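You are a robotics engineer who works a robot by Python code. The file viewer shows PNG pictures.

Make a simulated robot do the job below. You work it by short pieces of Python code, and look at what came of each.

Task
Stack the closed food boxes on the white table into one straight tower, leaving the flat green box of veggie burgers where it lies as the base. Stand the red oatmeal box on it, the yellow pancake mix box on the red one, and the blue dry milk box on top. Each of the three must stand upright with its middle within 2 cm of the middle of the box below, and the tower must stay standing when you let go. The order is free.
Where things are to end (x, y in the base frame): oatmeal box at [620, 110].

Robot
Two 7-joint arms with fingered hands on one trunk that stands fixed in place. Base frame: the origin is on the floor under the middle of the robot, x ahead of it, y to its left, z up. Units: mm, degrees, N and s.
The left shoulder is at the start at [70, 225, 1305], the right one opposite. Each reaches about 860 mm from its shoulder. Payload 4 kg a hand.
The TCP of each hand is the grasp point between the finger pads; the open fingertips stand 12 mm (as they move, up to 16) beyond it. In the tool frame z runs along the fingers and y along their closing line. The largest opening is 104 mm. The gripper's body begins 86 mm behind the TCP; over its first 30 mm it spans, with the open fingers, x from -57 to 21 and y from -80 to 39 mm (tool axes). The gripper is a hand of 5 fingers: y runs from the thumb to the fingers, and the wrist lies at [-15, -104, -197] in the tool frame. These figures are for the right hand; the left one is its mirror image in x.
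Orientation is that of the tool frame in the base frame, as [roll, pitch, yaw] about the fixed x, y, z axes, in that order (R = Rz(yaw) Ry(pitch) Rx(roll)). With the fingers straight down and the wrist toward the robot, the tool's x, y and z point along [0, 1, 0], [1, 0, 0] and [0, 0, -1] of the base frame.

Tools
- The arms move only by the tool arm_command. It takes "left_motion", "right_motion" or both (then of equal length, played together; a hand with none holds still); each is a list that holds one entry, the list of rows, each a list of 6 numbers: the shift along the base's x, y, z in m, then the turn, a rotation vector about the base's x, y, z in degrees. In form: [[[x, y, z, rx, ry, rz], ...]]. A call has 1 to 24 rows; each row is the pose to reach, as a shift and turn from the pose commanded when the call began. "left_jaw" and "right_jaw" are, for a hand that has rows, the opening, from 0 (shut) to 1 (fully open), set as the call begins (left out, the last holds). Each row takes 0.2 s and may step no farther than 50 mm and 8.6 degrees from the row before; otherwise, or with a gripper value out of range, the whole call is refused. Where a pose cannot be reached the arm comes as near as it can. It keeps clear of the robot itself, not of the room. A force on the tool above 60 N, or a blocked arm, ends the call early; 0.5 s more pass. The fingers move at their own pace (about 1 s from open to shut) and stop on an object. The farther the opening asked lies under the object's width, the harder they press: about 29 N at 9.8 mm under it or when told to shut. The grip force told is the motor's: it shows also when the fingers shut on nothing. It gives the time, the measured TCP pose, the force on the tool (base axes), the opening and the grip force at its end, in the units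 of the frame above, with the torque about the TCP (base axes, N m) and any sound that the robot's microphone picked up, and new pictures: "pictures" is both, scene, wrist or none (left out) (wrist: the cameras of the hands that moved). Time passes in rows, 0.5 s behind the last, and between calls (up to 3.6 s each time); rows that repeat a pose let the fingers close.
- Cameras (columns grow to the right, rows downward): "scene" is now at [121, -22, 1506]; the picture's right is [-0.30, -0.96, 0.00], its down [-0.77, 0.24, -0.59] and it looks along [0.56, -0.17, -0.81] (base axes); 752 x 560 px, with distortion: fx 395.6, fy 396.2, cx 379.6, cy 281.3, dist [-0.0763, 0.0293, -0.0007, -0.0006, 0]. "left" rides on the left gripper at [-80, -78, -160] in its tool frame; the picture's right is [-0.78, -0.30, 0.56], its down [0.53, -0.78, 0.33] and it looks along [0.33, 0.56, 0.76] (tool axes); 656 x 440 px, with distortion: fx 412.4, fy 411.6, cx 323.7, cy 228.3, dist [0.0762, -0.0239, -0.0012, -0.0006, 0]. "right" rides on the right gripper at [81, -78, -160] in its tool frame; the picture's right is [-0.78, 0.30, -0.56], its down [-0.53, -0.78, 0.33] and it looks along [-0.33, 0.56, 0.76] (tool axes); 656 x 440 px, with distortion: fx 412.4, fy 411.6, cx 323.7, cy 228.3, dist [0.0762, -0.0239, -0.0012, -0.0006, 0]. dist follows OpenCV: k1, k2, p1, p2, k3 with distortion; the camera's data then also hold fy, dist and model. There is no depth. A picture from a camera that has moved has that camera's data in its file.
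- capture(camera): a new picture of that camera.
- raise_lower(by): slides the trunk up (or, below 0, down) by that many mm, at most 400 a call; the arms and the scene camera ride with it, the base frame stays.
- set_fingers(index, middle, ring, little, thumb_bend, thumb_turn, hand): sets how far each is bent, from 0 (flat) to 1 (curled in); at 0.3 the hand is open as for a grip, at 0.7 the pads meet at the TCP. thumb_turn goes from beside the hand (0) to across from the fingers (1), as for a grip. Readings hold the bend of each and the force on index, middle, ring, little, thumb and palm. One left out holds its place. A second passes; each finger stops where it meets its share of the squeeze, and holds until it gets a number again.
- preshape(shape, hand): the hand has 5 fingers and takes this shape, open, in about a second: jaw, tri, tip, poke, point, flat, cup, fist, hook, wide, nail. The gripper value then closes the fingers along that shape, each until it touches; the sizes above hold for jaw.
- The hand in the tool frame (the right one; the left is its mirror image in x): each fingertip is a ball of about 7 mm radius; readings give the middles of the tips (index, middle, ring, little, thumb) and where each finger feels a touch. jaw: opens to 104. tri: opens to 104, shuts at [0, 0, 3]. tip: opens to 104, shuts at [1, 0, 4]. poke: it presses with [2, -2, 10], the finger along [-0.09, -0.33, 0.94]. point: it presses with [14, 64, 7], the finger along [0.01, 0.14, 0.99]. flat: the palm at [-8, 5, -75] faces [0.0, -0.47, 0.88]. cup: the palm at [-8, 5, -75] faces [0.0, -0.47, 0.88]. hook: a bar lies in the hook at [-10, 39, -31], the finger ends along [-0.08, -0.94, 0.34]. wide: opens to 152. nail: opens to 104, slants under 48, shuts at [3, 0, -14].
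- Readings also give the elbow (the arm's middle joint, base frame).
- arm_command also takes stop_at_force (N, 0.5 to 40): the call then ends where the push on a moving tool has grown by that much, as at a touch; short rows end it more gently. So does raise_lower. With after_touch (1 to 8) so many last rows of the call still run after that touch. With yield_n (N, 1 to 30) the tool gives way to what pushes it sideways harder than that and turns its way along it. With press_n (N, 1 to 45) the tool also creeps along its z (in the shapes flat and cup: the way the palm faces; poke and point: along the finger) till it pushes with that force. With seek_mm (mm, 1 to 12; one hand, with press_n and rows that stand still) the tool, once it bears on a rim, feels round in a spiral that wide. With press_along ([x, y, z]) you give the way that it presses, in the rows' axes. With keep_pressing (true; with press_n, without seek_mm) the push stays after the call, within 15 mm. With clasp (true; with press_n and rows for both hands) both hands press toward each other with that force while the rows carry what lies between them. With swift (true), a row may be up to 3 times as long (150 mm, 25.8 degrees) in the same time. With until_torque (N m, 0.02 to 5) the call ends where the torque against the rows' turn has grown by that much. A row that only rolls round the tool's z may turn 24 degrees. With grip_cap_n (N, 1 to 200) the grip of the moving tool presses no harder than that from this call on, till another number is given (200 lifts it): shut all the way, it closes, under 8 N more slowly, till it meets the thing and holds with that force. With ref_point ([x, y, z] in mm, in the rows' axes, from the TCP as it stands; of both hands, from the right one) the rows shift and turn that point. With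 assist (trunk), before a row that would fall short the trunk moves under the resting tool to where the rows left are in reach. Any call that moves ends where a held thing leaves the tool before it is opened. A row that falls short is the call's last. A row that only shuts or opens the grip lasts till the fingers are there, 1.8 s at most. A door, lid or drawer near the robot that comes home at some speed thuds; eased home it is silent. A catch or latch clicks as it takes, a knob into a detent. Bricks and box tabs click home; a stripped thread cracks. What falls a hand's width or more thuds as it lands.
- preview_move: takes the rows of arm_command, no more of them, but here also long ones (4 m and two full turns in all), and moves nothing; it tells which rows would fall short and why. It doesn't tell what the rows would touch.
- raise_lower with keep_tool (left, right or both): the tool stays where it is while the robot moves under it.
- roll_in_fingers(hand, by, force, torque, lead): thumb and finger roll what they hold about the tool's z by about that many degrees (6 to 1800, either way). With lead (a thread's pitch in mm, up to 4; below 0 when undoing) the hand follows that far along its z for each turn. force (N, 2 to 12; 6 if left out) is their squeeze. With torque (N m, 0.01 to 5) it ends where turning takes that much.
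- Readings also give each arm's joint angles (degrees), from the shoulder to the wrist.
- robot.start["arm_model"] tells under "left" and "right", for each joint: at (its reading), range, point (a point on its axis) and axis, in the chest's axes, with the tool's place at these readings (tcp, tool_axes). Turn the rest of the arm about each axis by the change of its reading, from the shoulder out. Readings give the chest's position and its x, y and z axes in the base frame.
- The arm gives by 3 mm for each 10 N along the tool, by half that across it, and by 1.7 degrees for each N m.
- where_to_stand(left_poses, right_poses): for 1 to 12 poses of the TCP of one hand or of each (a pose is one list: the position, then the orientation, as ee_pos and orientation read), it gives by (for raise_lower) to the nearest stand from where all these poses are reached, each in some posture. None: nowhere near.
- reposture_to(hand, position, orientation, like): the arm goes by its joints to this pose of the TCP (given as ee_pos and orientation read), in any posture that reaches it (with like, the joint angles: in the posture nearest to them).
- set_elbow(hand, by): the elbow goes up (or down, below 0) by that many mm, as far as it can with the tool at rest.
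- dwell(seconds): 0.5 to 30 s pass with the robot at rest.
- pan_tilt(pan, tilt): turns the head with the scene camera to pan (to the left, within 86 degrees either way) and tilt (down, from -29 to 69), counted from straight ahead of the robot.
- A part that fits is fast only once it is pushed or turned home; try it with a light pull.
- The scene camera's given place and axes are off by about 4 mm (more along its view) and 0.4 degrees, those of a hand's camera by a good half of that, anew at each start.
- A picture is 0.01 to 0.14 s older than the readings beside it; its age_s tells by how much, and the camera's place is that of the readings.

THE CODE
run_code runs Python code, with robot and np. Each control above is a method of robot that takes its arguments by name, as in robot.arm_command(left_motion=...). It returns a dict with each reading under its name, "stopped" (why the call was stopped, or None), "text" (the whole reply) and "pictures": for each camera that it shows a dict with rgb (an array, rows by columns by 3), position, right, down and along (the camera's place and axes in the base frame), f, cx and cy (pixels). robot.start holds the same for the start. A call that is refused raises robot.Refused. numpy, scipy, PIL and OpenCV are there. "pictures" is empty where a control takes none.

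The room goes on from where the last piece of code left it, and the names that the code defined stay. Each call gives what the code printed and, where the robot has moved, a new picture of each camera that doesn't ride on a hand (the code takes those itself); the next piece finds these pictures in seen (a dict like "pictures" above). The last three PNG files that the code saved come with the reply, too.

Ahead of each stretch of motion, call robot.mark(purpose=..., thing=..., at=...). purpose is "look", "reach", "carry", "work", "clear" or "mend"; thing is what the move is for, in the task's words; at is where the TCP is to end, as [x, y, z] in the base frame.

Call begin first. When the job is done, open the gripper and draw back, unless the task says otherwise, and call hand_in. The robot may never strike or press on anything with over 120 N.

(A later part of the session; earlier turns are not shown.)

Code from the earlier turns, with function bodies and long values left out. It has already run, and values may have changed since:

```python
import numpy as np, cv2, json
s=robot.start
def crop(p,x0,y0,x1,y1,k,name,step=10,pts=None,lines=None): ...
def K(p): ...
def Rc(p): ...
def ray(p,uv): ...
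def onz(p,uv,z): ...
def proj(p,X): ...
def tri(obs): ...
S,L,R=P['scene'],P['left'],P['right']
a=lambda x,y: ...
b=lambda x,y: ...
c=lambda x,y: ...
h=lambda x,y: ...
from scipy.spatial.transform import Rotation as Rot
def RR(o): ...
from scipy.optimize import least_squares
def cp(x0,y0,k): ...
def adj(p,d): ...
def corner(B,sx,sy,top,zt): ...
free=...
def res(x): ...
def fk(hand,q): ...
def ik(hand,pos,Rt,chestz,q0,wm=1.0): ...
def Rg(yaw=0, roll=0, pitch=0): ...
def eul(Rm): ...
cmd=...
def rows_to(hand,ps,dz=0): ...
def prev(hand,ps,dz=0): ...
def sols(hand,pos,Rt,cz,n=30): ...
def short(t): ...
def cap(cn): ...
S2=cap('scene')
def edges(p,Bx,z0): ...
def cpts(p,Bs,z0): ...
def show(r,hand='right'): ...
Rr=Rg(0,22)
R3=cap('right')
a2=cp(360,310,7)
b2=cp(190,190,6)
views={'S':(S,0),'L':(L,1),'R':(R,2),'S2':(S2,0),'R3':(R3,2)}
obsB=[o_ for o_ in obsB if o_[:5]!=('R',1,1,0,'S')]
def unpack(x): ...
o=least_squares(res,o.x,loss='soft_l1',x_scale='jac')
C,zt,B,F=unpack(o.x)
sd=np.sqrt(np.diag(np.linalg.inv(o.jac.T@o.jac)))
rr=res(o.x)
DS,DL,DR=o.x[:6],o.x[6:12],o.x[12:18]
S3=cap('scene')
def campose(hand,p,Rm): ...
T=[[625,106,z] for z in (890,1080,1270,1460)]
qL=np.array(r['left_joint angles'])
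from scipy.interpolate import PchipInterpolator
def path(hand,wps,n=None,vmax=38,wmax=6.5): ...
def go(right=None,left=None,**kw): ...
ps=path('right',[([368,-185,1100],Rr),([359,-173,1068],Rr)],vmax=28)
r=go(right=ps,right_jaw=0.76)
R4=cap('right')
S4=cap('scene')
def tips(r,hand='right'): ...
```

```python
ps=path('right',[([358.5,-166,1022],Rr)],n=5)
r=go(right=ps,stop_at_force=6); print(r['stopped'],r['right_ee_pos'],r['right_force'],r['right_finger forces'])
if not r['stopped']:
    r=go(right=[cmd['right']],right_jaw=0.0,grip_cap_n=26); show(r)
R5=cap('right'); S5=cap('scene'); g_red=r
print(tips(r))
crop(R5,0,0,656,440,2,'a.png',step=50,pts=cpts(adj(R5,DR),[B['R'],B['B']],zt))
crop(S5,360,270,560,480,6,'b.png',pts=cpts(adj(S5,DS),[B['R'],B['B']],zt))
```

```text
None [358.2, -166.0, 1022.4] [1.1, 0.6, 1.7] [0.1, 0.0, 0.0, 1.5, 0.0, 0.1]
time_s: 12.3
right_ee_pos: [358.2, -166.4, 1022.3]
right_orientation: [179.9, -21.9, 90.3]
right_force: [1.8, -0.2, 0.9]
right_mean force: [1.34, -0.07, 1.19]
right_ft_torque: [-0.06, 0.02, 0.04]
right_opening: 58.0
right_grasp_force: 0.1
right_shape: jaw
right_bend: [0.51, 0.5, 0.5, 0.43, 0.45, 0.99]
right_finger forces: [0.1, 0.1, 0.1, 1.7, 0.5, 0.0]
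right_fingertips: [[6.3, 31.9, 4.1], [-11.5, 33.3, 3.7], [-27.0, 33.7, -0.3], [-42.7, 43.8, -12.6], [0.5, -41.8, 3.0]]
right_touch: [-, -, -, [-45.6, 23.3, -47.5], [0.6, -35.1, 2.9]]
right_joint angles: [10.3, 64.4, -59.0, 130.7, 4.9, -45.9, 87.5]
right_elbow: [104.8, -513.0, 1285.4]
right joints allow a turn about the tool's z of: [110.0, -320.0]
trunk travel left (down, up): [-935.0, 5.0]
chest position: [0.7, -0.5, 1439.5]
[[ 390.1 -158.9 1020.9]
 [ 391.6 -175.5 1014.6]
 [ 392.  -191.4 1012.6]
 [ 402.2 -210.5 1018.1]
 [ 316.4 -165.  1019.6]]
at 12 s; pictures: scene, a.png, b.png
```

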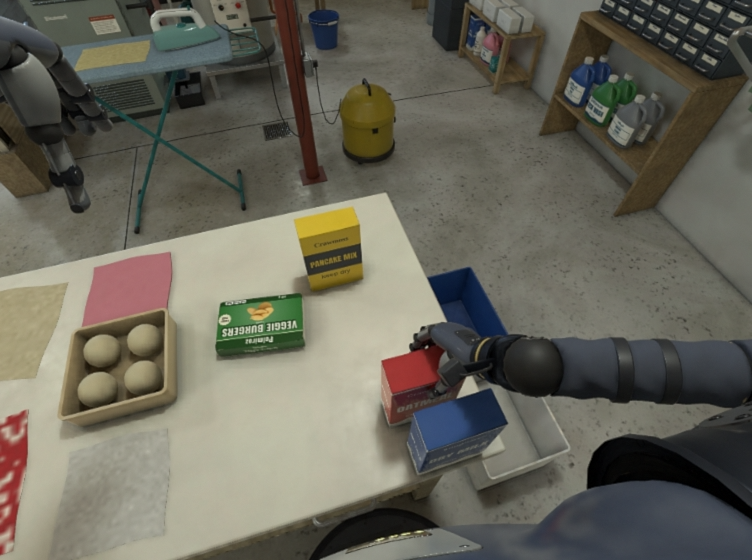

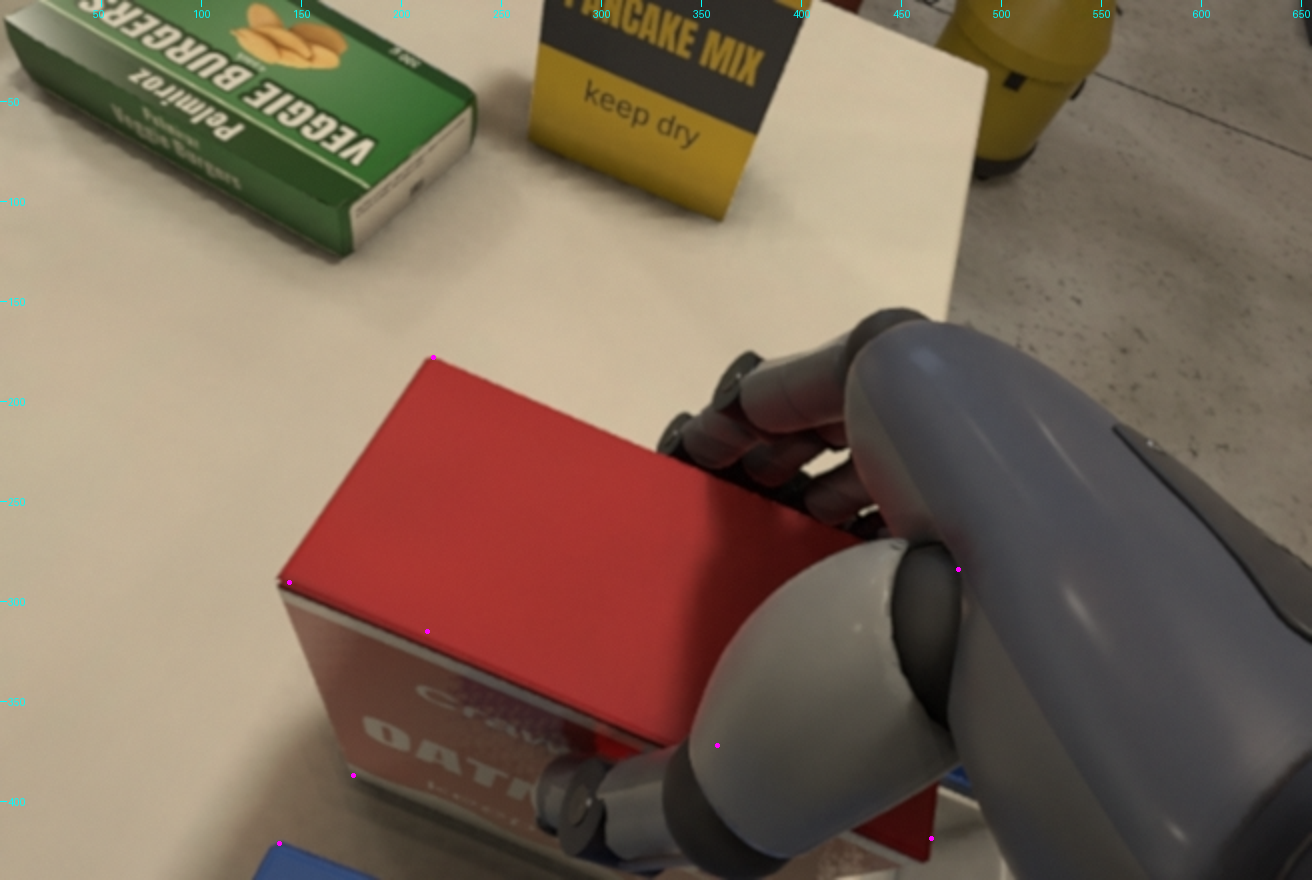

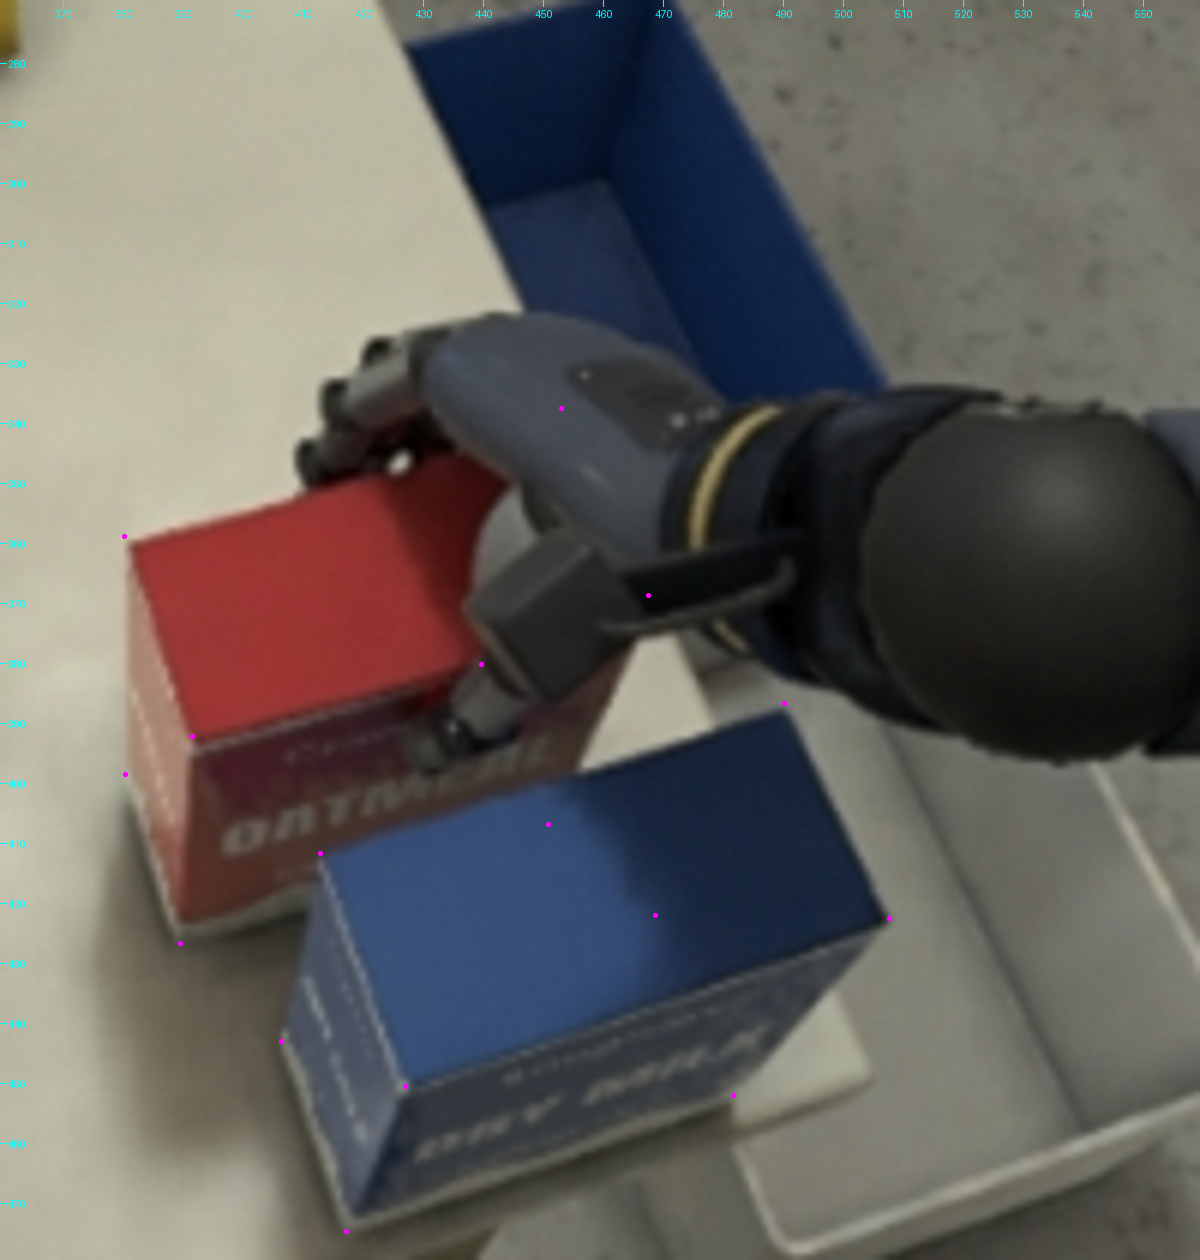

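```python
r=robot.capture(camera='right'); print(r['text'])
R6=r['pictures']['right']
crop(R6,0,0,656,440,2,'a.png',step=50,pts=cpts(adj(R6,DR),[B['R'],B['B']],zt))
```

```text
taken
at 12 s; pictures: a.png
```

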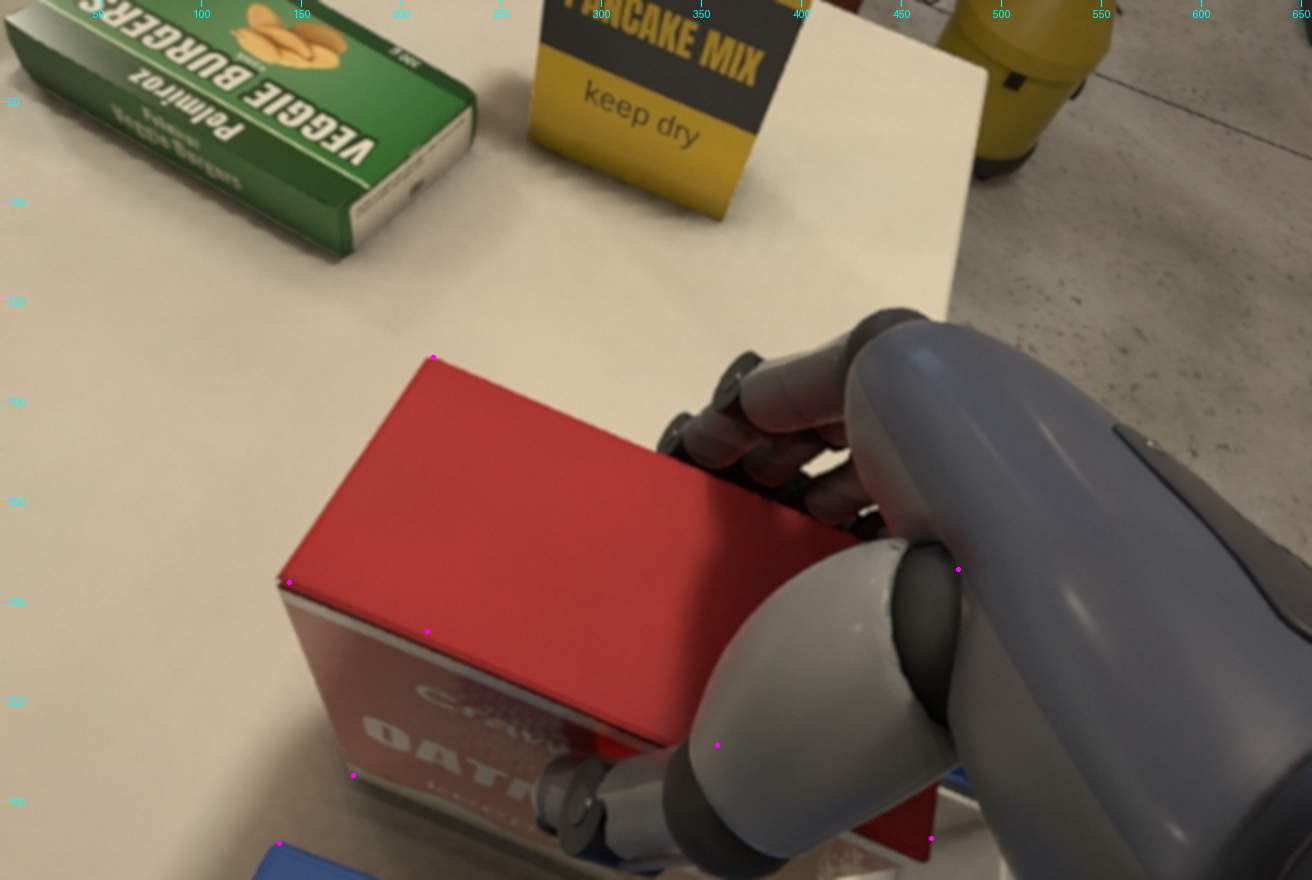

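```python
r=robot.dwell(seconds=0.6); show(r); g_red=r
R6=cap('right'); S6=cap('scene')
crop(R6,0,0,656,440,2,'a.png',step=50,pts=cpts(adj(R6,DR),[B['R'],B['B']],zt))
crop(S6,360,270,560,480,6,'b.png',pts=cpts(adj(S6,DS),[B['R'],B['B']],zt))
```

```text
time_s: 12.9
right_ee_pos: [358.6, -166.9, 1022.6]
right_orientation: [180.0, -22.0, 90.3]
right_force: [0.1, -1.8, 0.1]
right_mean force: [1.51, -0.14, 1.1]
right_ft_torque: [0.02, 0.07, 0.05]
right_opening: 53.4
right_grasp_force: 25.8
right_shape: jaw
right_bend: [0.53, 0.53, 0.54, 0.46, 0.47, 0.99]
right_finger forces: [8.7, 3.6, 2.2, 2.3, 16.6, 0.0]
right_fingertips: [[6.1, 30.0, 4.5], [-11.1, 29.3, 3.8], [-26.8, 28.3, -0.3], [-41.9, 39.9, -12.1], [0.5, -39.6, 3.3]]
right_touch: [[5.7, 25.1, 4.0], [-11.1, 23.9, 3.7], [-27.5, 23.8, 0.1], [-45.7, 21.7, -48.7], [1.1, -35.2, 2.9]]
right_joint angles: [10.1, 64.4, -58.9, 130.6, 4.8, -45.8, 87.6]
right_elbow: [104.8, -513.0, 1285.4]
trunk travel left (down, up): [-935.0, 5.0]
chest position: [0.6, -0.7, 1439.5]
at 13 s; pictures: scene, a.png, b.png
```

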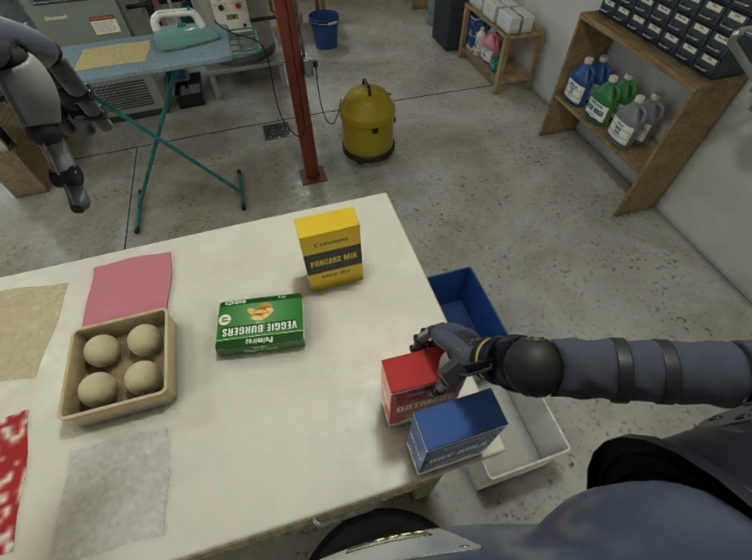

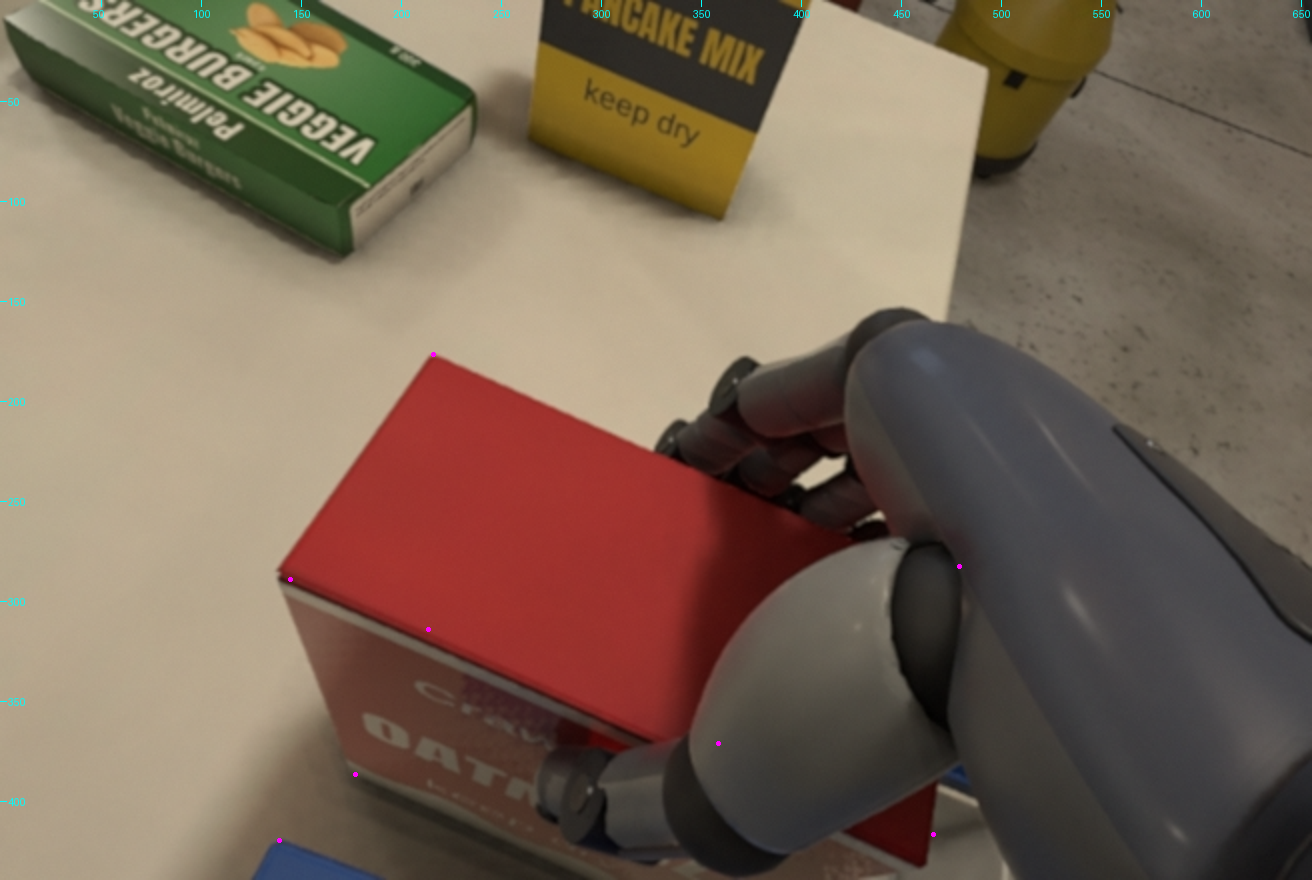

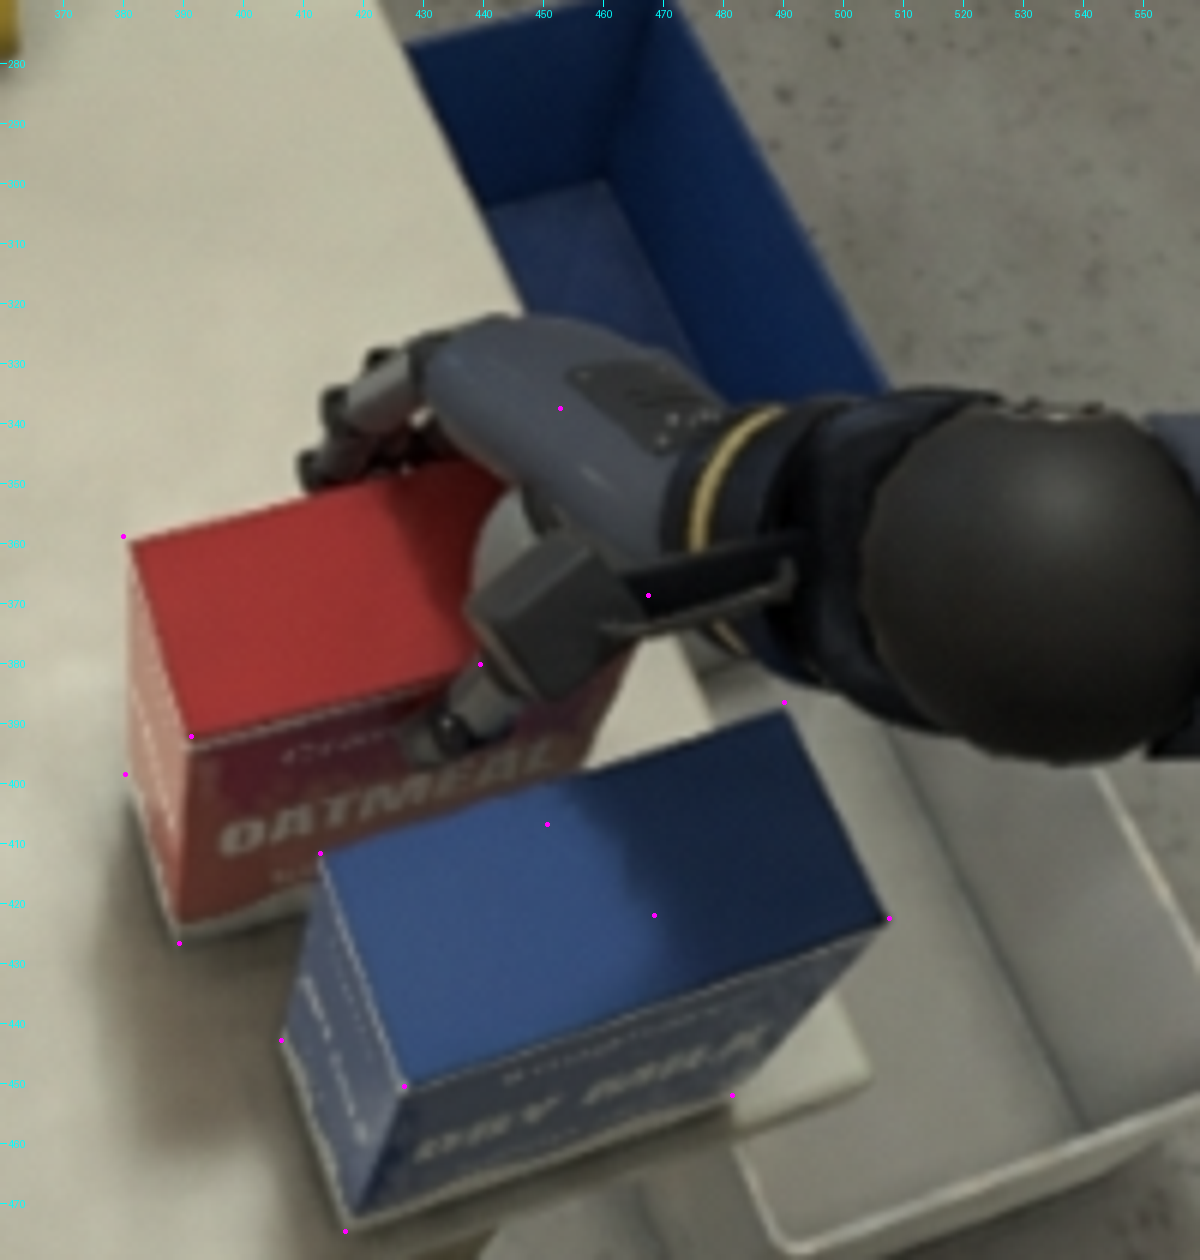

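```python
robot.mark(purpose='carry',thing='red oatmeal box',at=[629,106,1056])
Rp=Rg(-6.5,22)
pr=path('right',[([364,-165,1062],Rr),([420,-110,1100],Rg(-1,22)),([580,60,1105],Rg(-5.5,22)),([629,106,1082],Rp)],vmax=34)
pl=path('left',[([420,400,1370],Rg(-35,0,28))],n=len(pr))
print(len(pr),short(prev('right',pr)),short(prev('left',pl)))
r=go(right=pr,left=pl); print(r['text']); c_red=r
R7=cap('right'); S7=cap('scene'); L7=cap('left')
crop(R7,0,0,656,440,2,'a.png',step=50,pts=cpts(adj(R7,DR),[B['G']],zt))
crop(S7,170,150,400,380,5,'b.png',pts=cpts(adj(S7,DS),[B['G']],zt))
crop(L7,0,0,656,440,2,'c.png',step=50,pts=cpts(adj(L7,DL),[B['G'],B['Y']],zt))
```

```text
15 every row is in reach every row is in reach
time_s: 14.7
left_ee_pos: [457.5, 227.5, 1411.2]
left_orientation: [170.8, 1.7, 78.8]
left_force: [-0.2, -0.5, 0.1]
left_ft_torque: [0.04, 0.03, 0.0]
left_opening: 103.8
left_grasp_force: 0.0
left_shape: jaw
left_bend: [0.3, 0.3, 0.3, 0.3, 0.3, 0.97]
left_finger forces: [0.0, 0.0, 0.0, 0.1, 0.1, 0.0]
left_fingertips: [[-6.1, 57.4, 3.3], [10.9, 59.0, 4.5], [27.3, 59.3, -0.2], [43.5, 56.8, -19.2], [-0.6, -58.8, 2.1]]
left_joint angles: [90.2, 68.8, -56.4, 130.7, 77.5, -84.7, 50.2]
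left_elbow: [205.3, 527.0, 1450.0]
right_ee_pos: [431.9, -101.6, 1104.0]
right_orientation: [179.9, -22.5, 89.0]
right_force: [-0.7, -1.1, -0.1]
right_ft_torque: [0.01, 0.01, 0.04]
right_opening: 12.6
right_grasp_force: 0.0
right_shape: jaw
right_bend: [0.66, 0.65, 0.62, 0.48, 0.64, 1.0]
right_finger forces: [0.0, 0.0, 0.1, 0.1, 0.0, 0.0]
right_fingertips: [[5.8, 11.4, 3.3], [-10.7, 13.4, 3.7], [-27.8, 18.4, 0.0], [-42.4, 35.3, -10.6], [0.7, -14.2, 3.1]]
right_joint angles: [29.2, 49.0, -57.1, 130.9, 22.1, -67.6, 79.3]
right_elbow: [194.2, -463.3, 1243.5]
left joints allow a turn about the tool's z of: [210.0, -140.0]
right joints allow a turn about the tool's z of: [100.0, -50.0]
trunk travel left (down, up): [-934.0, 6.0]
chest position: [0.6, -3.6, 1439.8]
chest axes: [[1.0, 0.0001, -0.0004], [-0.0001, 1.0, 0.0029], [0.0004, -0.0029, 1.0]]
head pan, tilt: [-17.2, 53.9]
stopped in row 7 (right hand): the held thing left the tool; the commanded pose is now the measured one
at 15 s; pictures: scene, a.png, b.png, c.png
```

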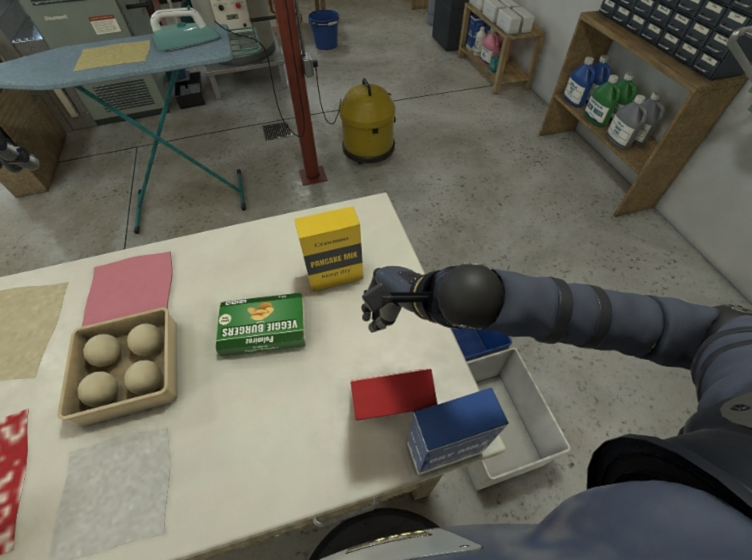

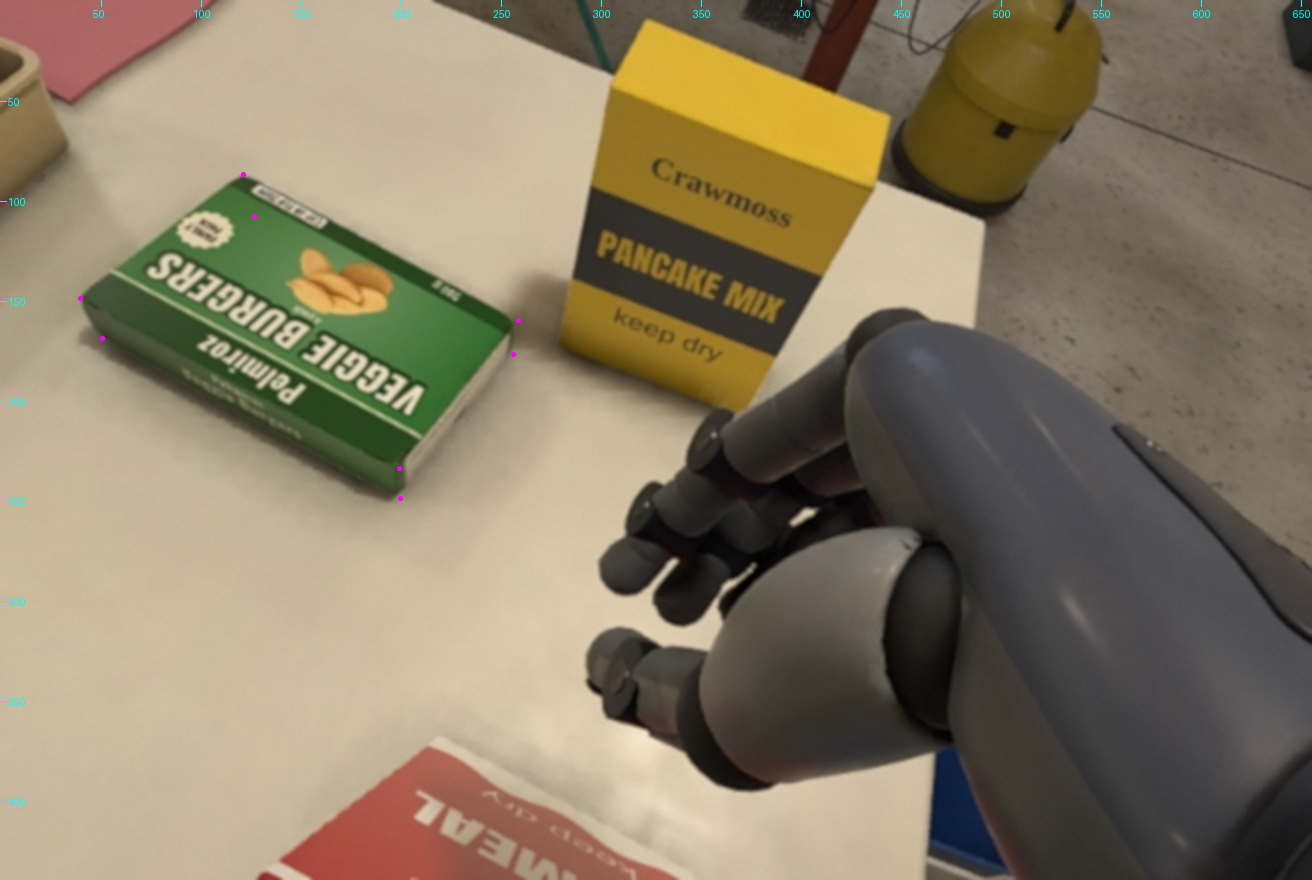

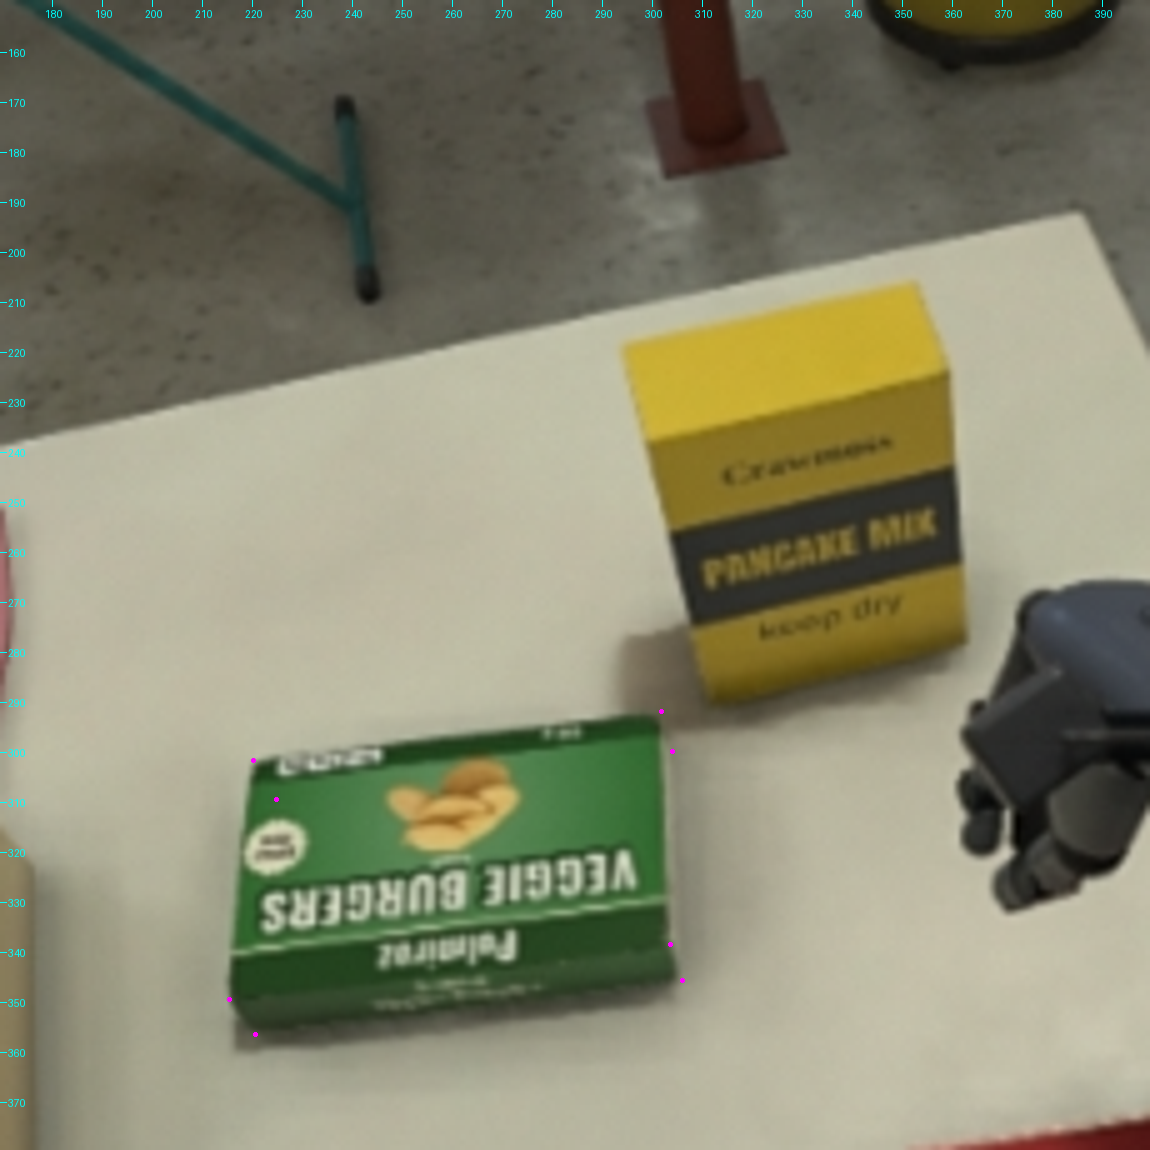

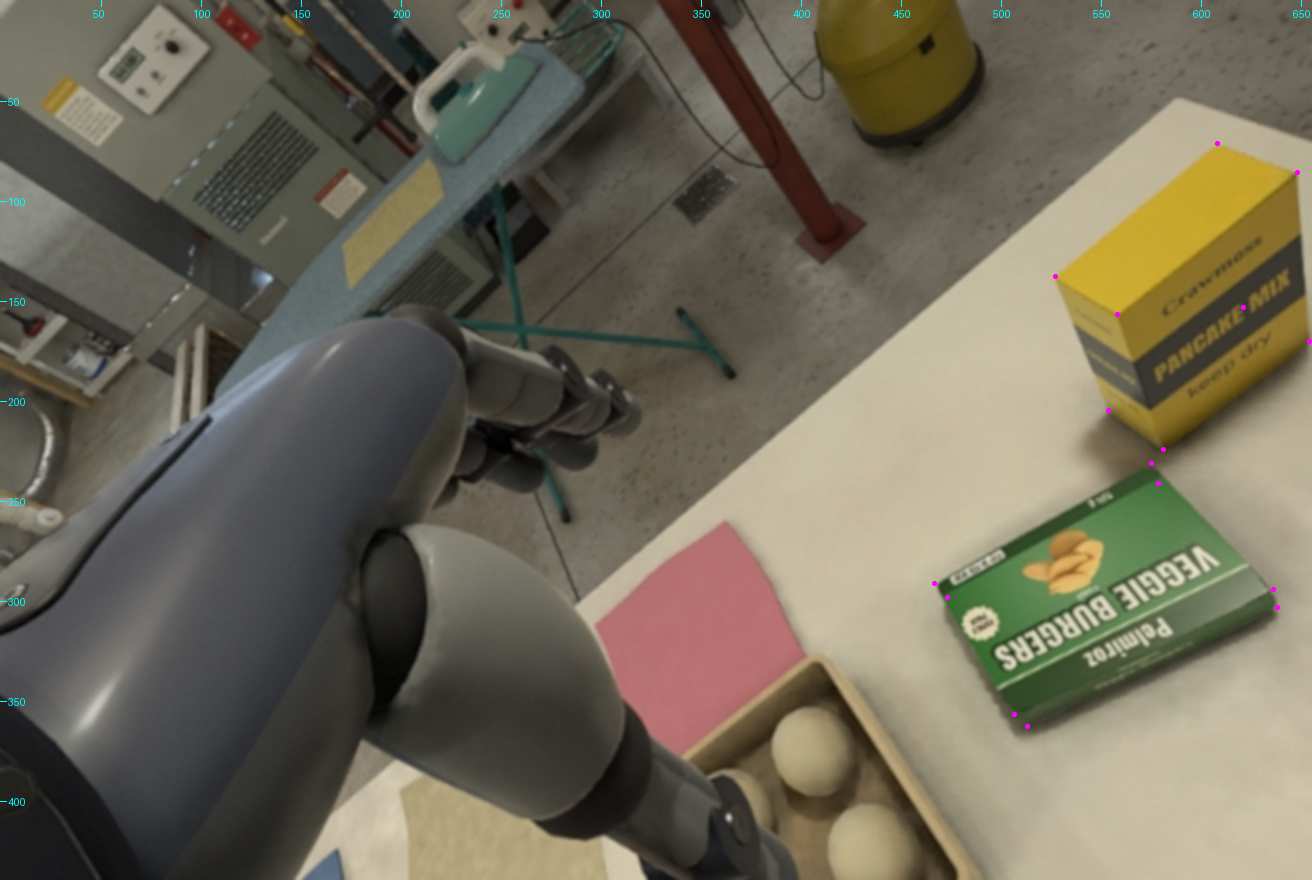

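```python
S8=cap('scene'); R8=cap('right')
crop(S8,320,330,540,500,6,'a.png',pts=cpts(adj(S8,DS),[B['R'],B['B']],zt))
crop(R8,0,0,656,440,2,'b.png',step=50)
crop(S7,320,330,540,500,6,'c.png',pts=cpts(adj(S7,DS),[B['R'],B['B']],zt))
```

```text
at 15 s; pictures: a.png, b.png, c.png
```

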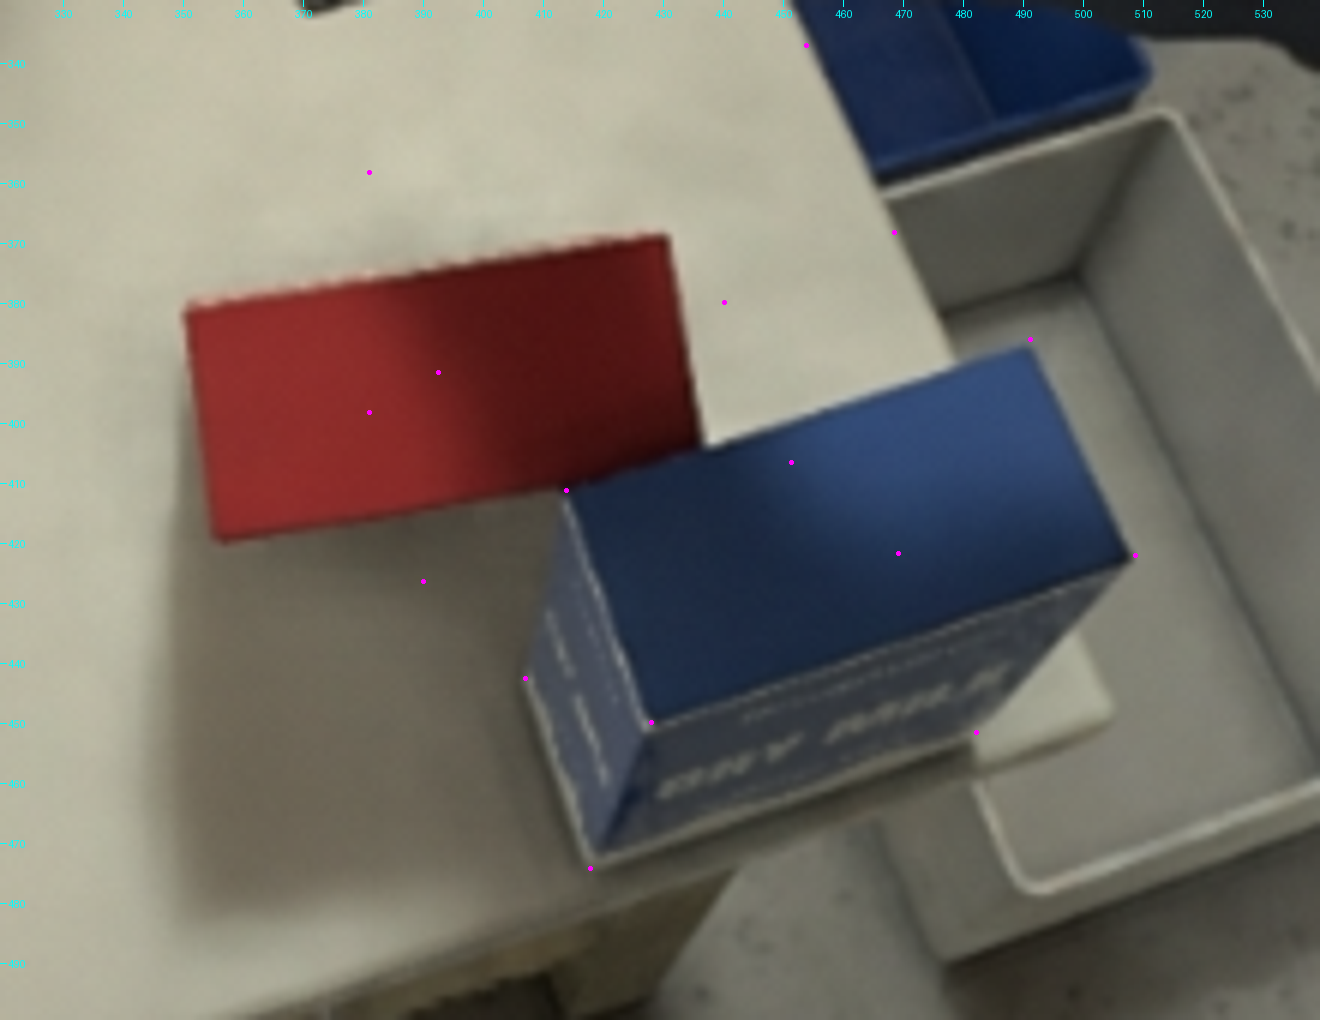

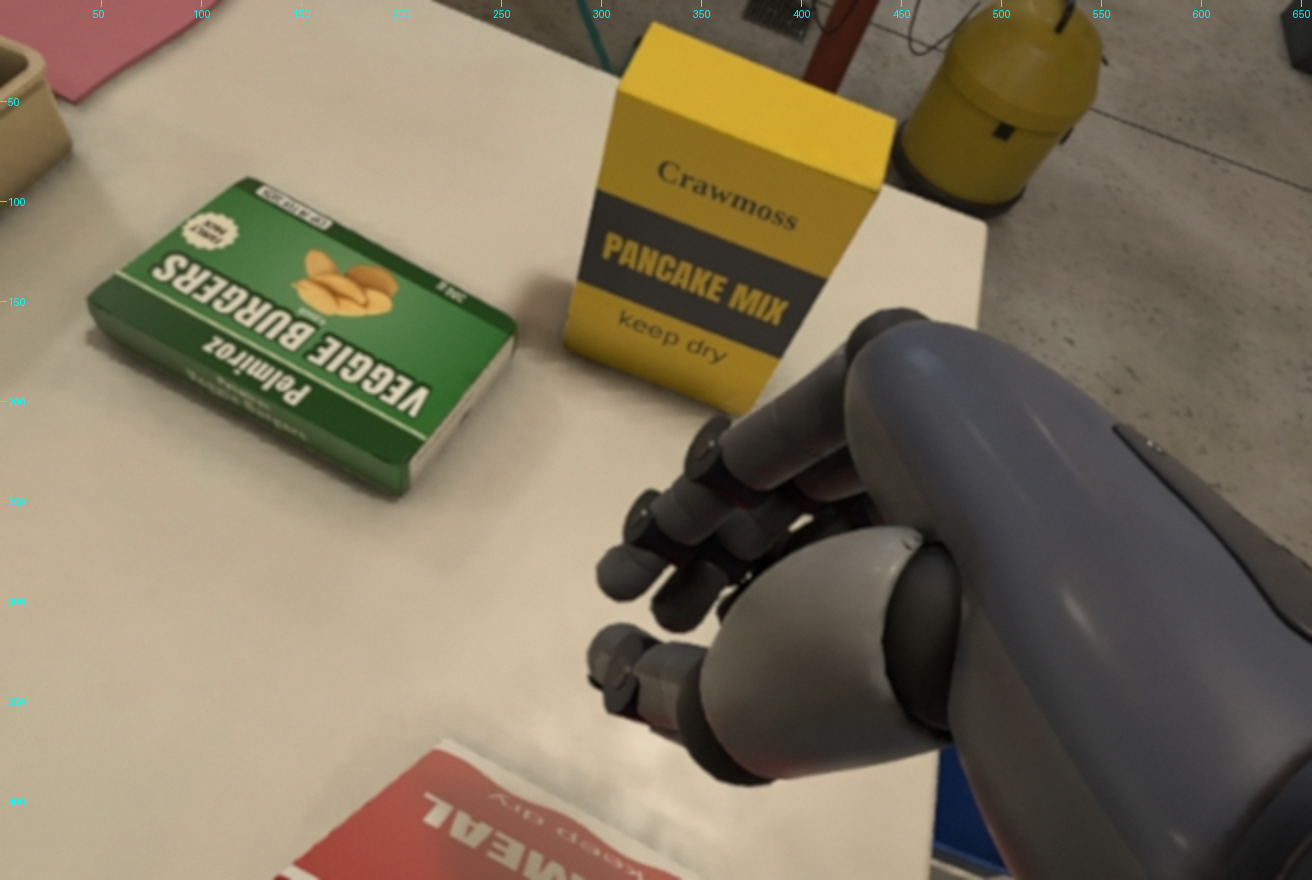

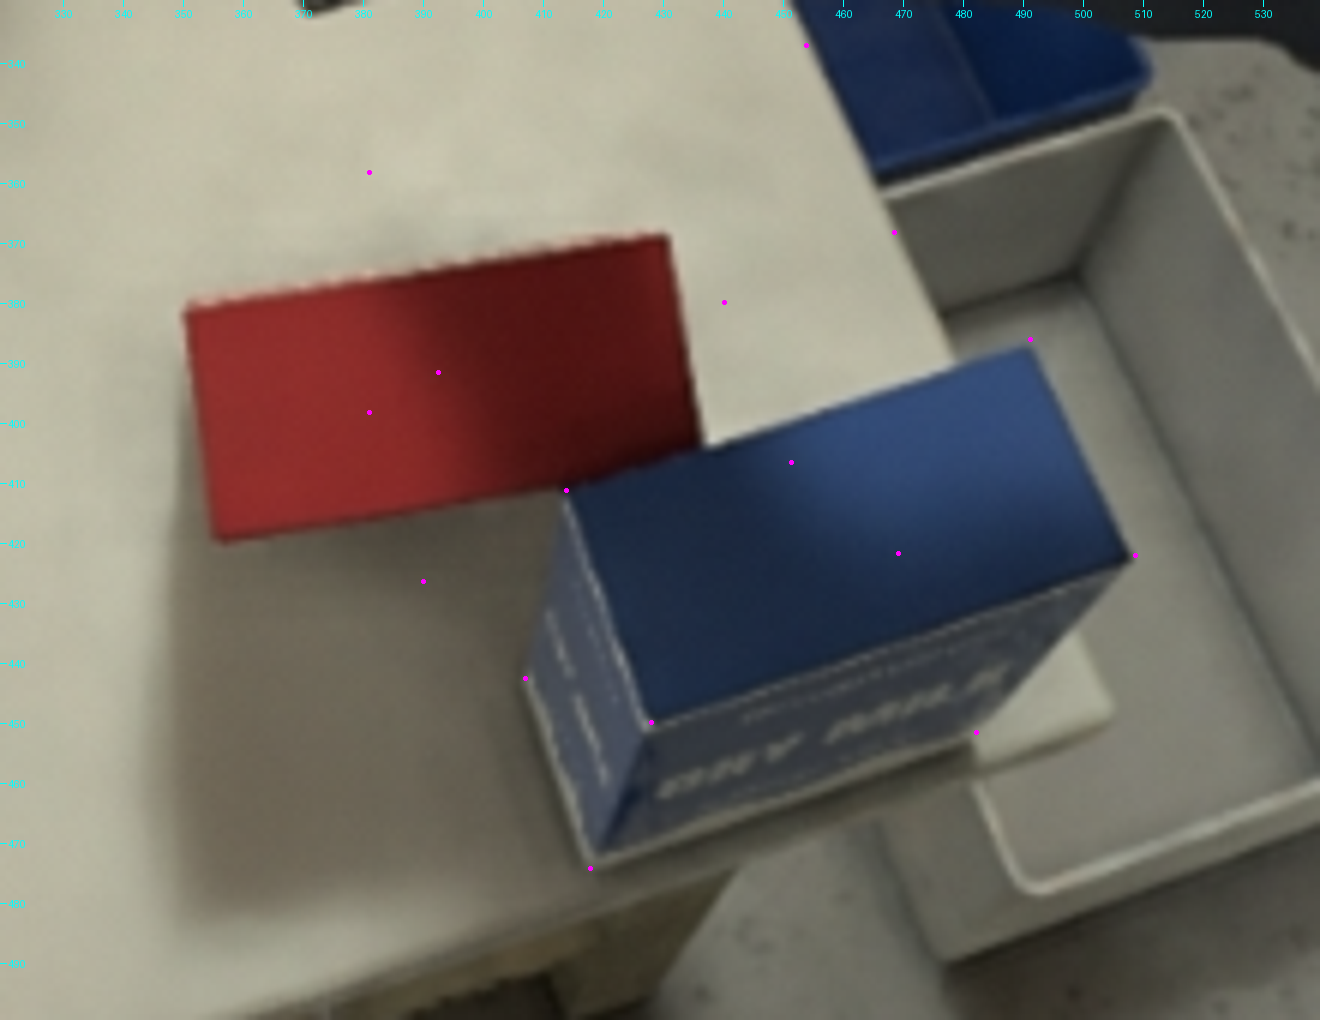

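```python
DIM=np.array([60,130,189.5])
def boxpts(cen,Rb,dim=DIM): return {(sx,sy,t):np.array(cen)+Rb@(np.array([sx,sy,2*t-1])*dim/2) for sx in(1,-1) for sy in(1,-1) for t in(0,1)}
def Rb_(yaw,tilt,roll=0): return Rot.from_euler('xyz',[roll,-tilt,yaw],degrees=True).as_matrix()
def fitbox(obs,x0,extra=None):
    def f(x):
        pts=boxpts(x[:3],Rb_(*x[3:6])); r=[]
        for p,k,uv in obs: r+=list((proj(p,pts[k])[0]-uv)/0.6)
        if extra: r+=extra(x,pts)
        return np.array(r)
    o=least_squares(f,np.array(x0,float),loss='soft_l1'); return o.x,f(o.x)
def wire(p,pts):
    uv={k:proj(p,v)[0] for k,v in pts.items()}
    return [(uv[k1],uv[k2]) for k1 in uv for k2 in uv if k1<k2 and sum(i!=j for i,j in zip(k1,k2))==1]
a8=cp(320,330,6); Sa=adj(S8,DS); Ra=adj(R8,DR)
obs=[(Sa,(1,1,1),a8(184,310)),(Sa,(1,-1,1),a8(669,236)),(Sa,(-1,1,1),a8(216,546)),(Ra,(1,1,0),h(446,740))]
xr,rs=fitbox(obs,[350,-110,955,-8,22,0],lambda x,p:[(p[(-1,1,0)][2]-zt)/1,(p[(-1,-1,0)][2]-zt)/1])
print(xr,rs); PR=boxpts(xr[:3],Rb_(*xr[3:]))
for k,v in PR.items(): print(k,v)
PB=boxpts([B['B'][0],B['B'][1],zt+94.5],Rb_(B['B'][2],0))
crop(S8,320,330,540,500,6,'a.png',lines=wire(Sa,PR))
crop(R8,100,320,420,440,4,'b.png',lines=wire(Ra,PR))
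print('table near edge',onz(Sa,a8(230,1015),zt),onz(Sa,a8(1000,765),zt),onz(Sa,a8(1110,705),zt))
```

```text
[ 362.7 -108.8  955.7   -8.    24.    -0.4] [ 0.1  0.   0.4 -0.  -0.2 -0.1 -0.1 -0.1 -0.5  0.4]
(1, 1, 0) [437.1 -54.4 880.9]
(1, 1, 1) [ 361.   -42.2 1054. ]
(1, -1, 0) [ 418.7 -183.   881.8]
(1, -1, 1) [ 342.6 -170.9 1054.9]
(-1, 1, 0) [382.8 -46.8 856.5]
(-1, 1, 1) [ 306.7  -34.6 1029.6]
(-1, -1, 0) [ 364.4 -175.4  857.4]
(-1, -1, 1) [ 288.3 -163.3 1030.5]
table near edge [222.8  -7.  857. ] [ 219.1 -256.9  857. ] [ 224.9 -298.4  857. ]
at 15 s; pictures: a.png, b.png
```

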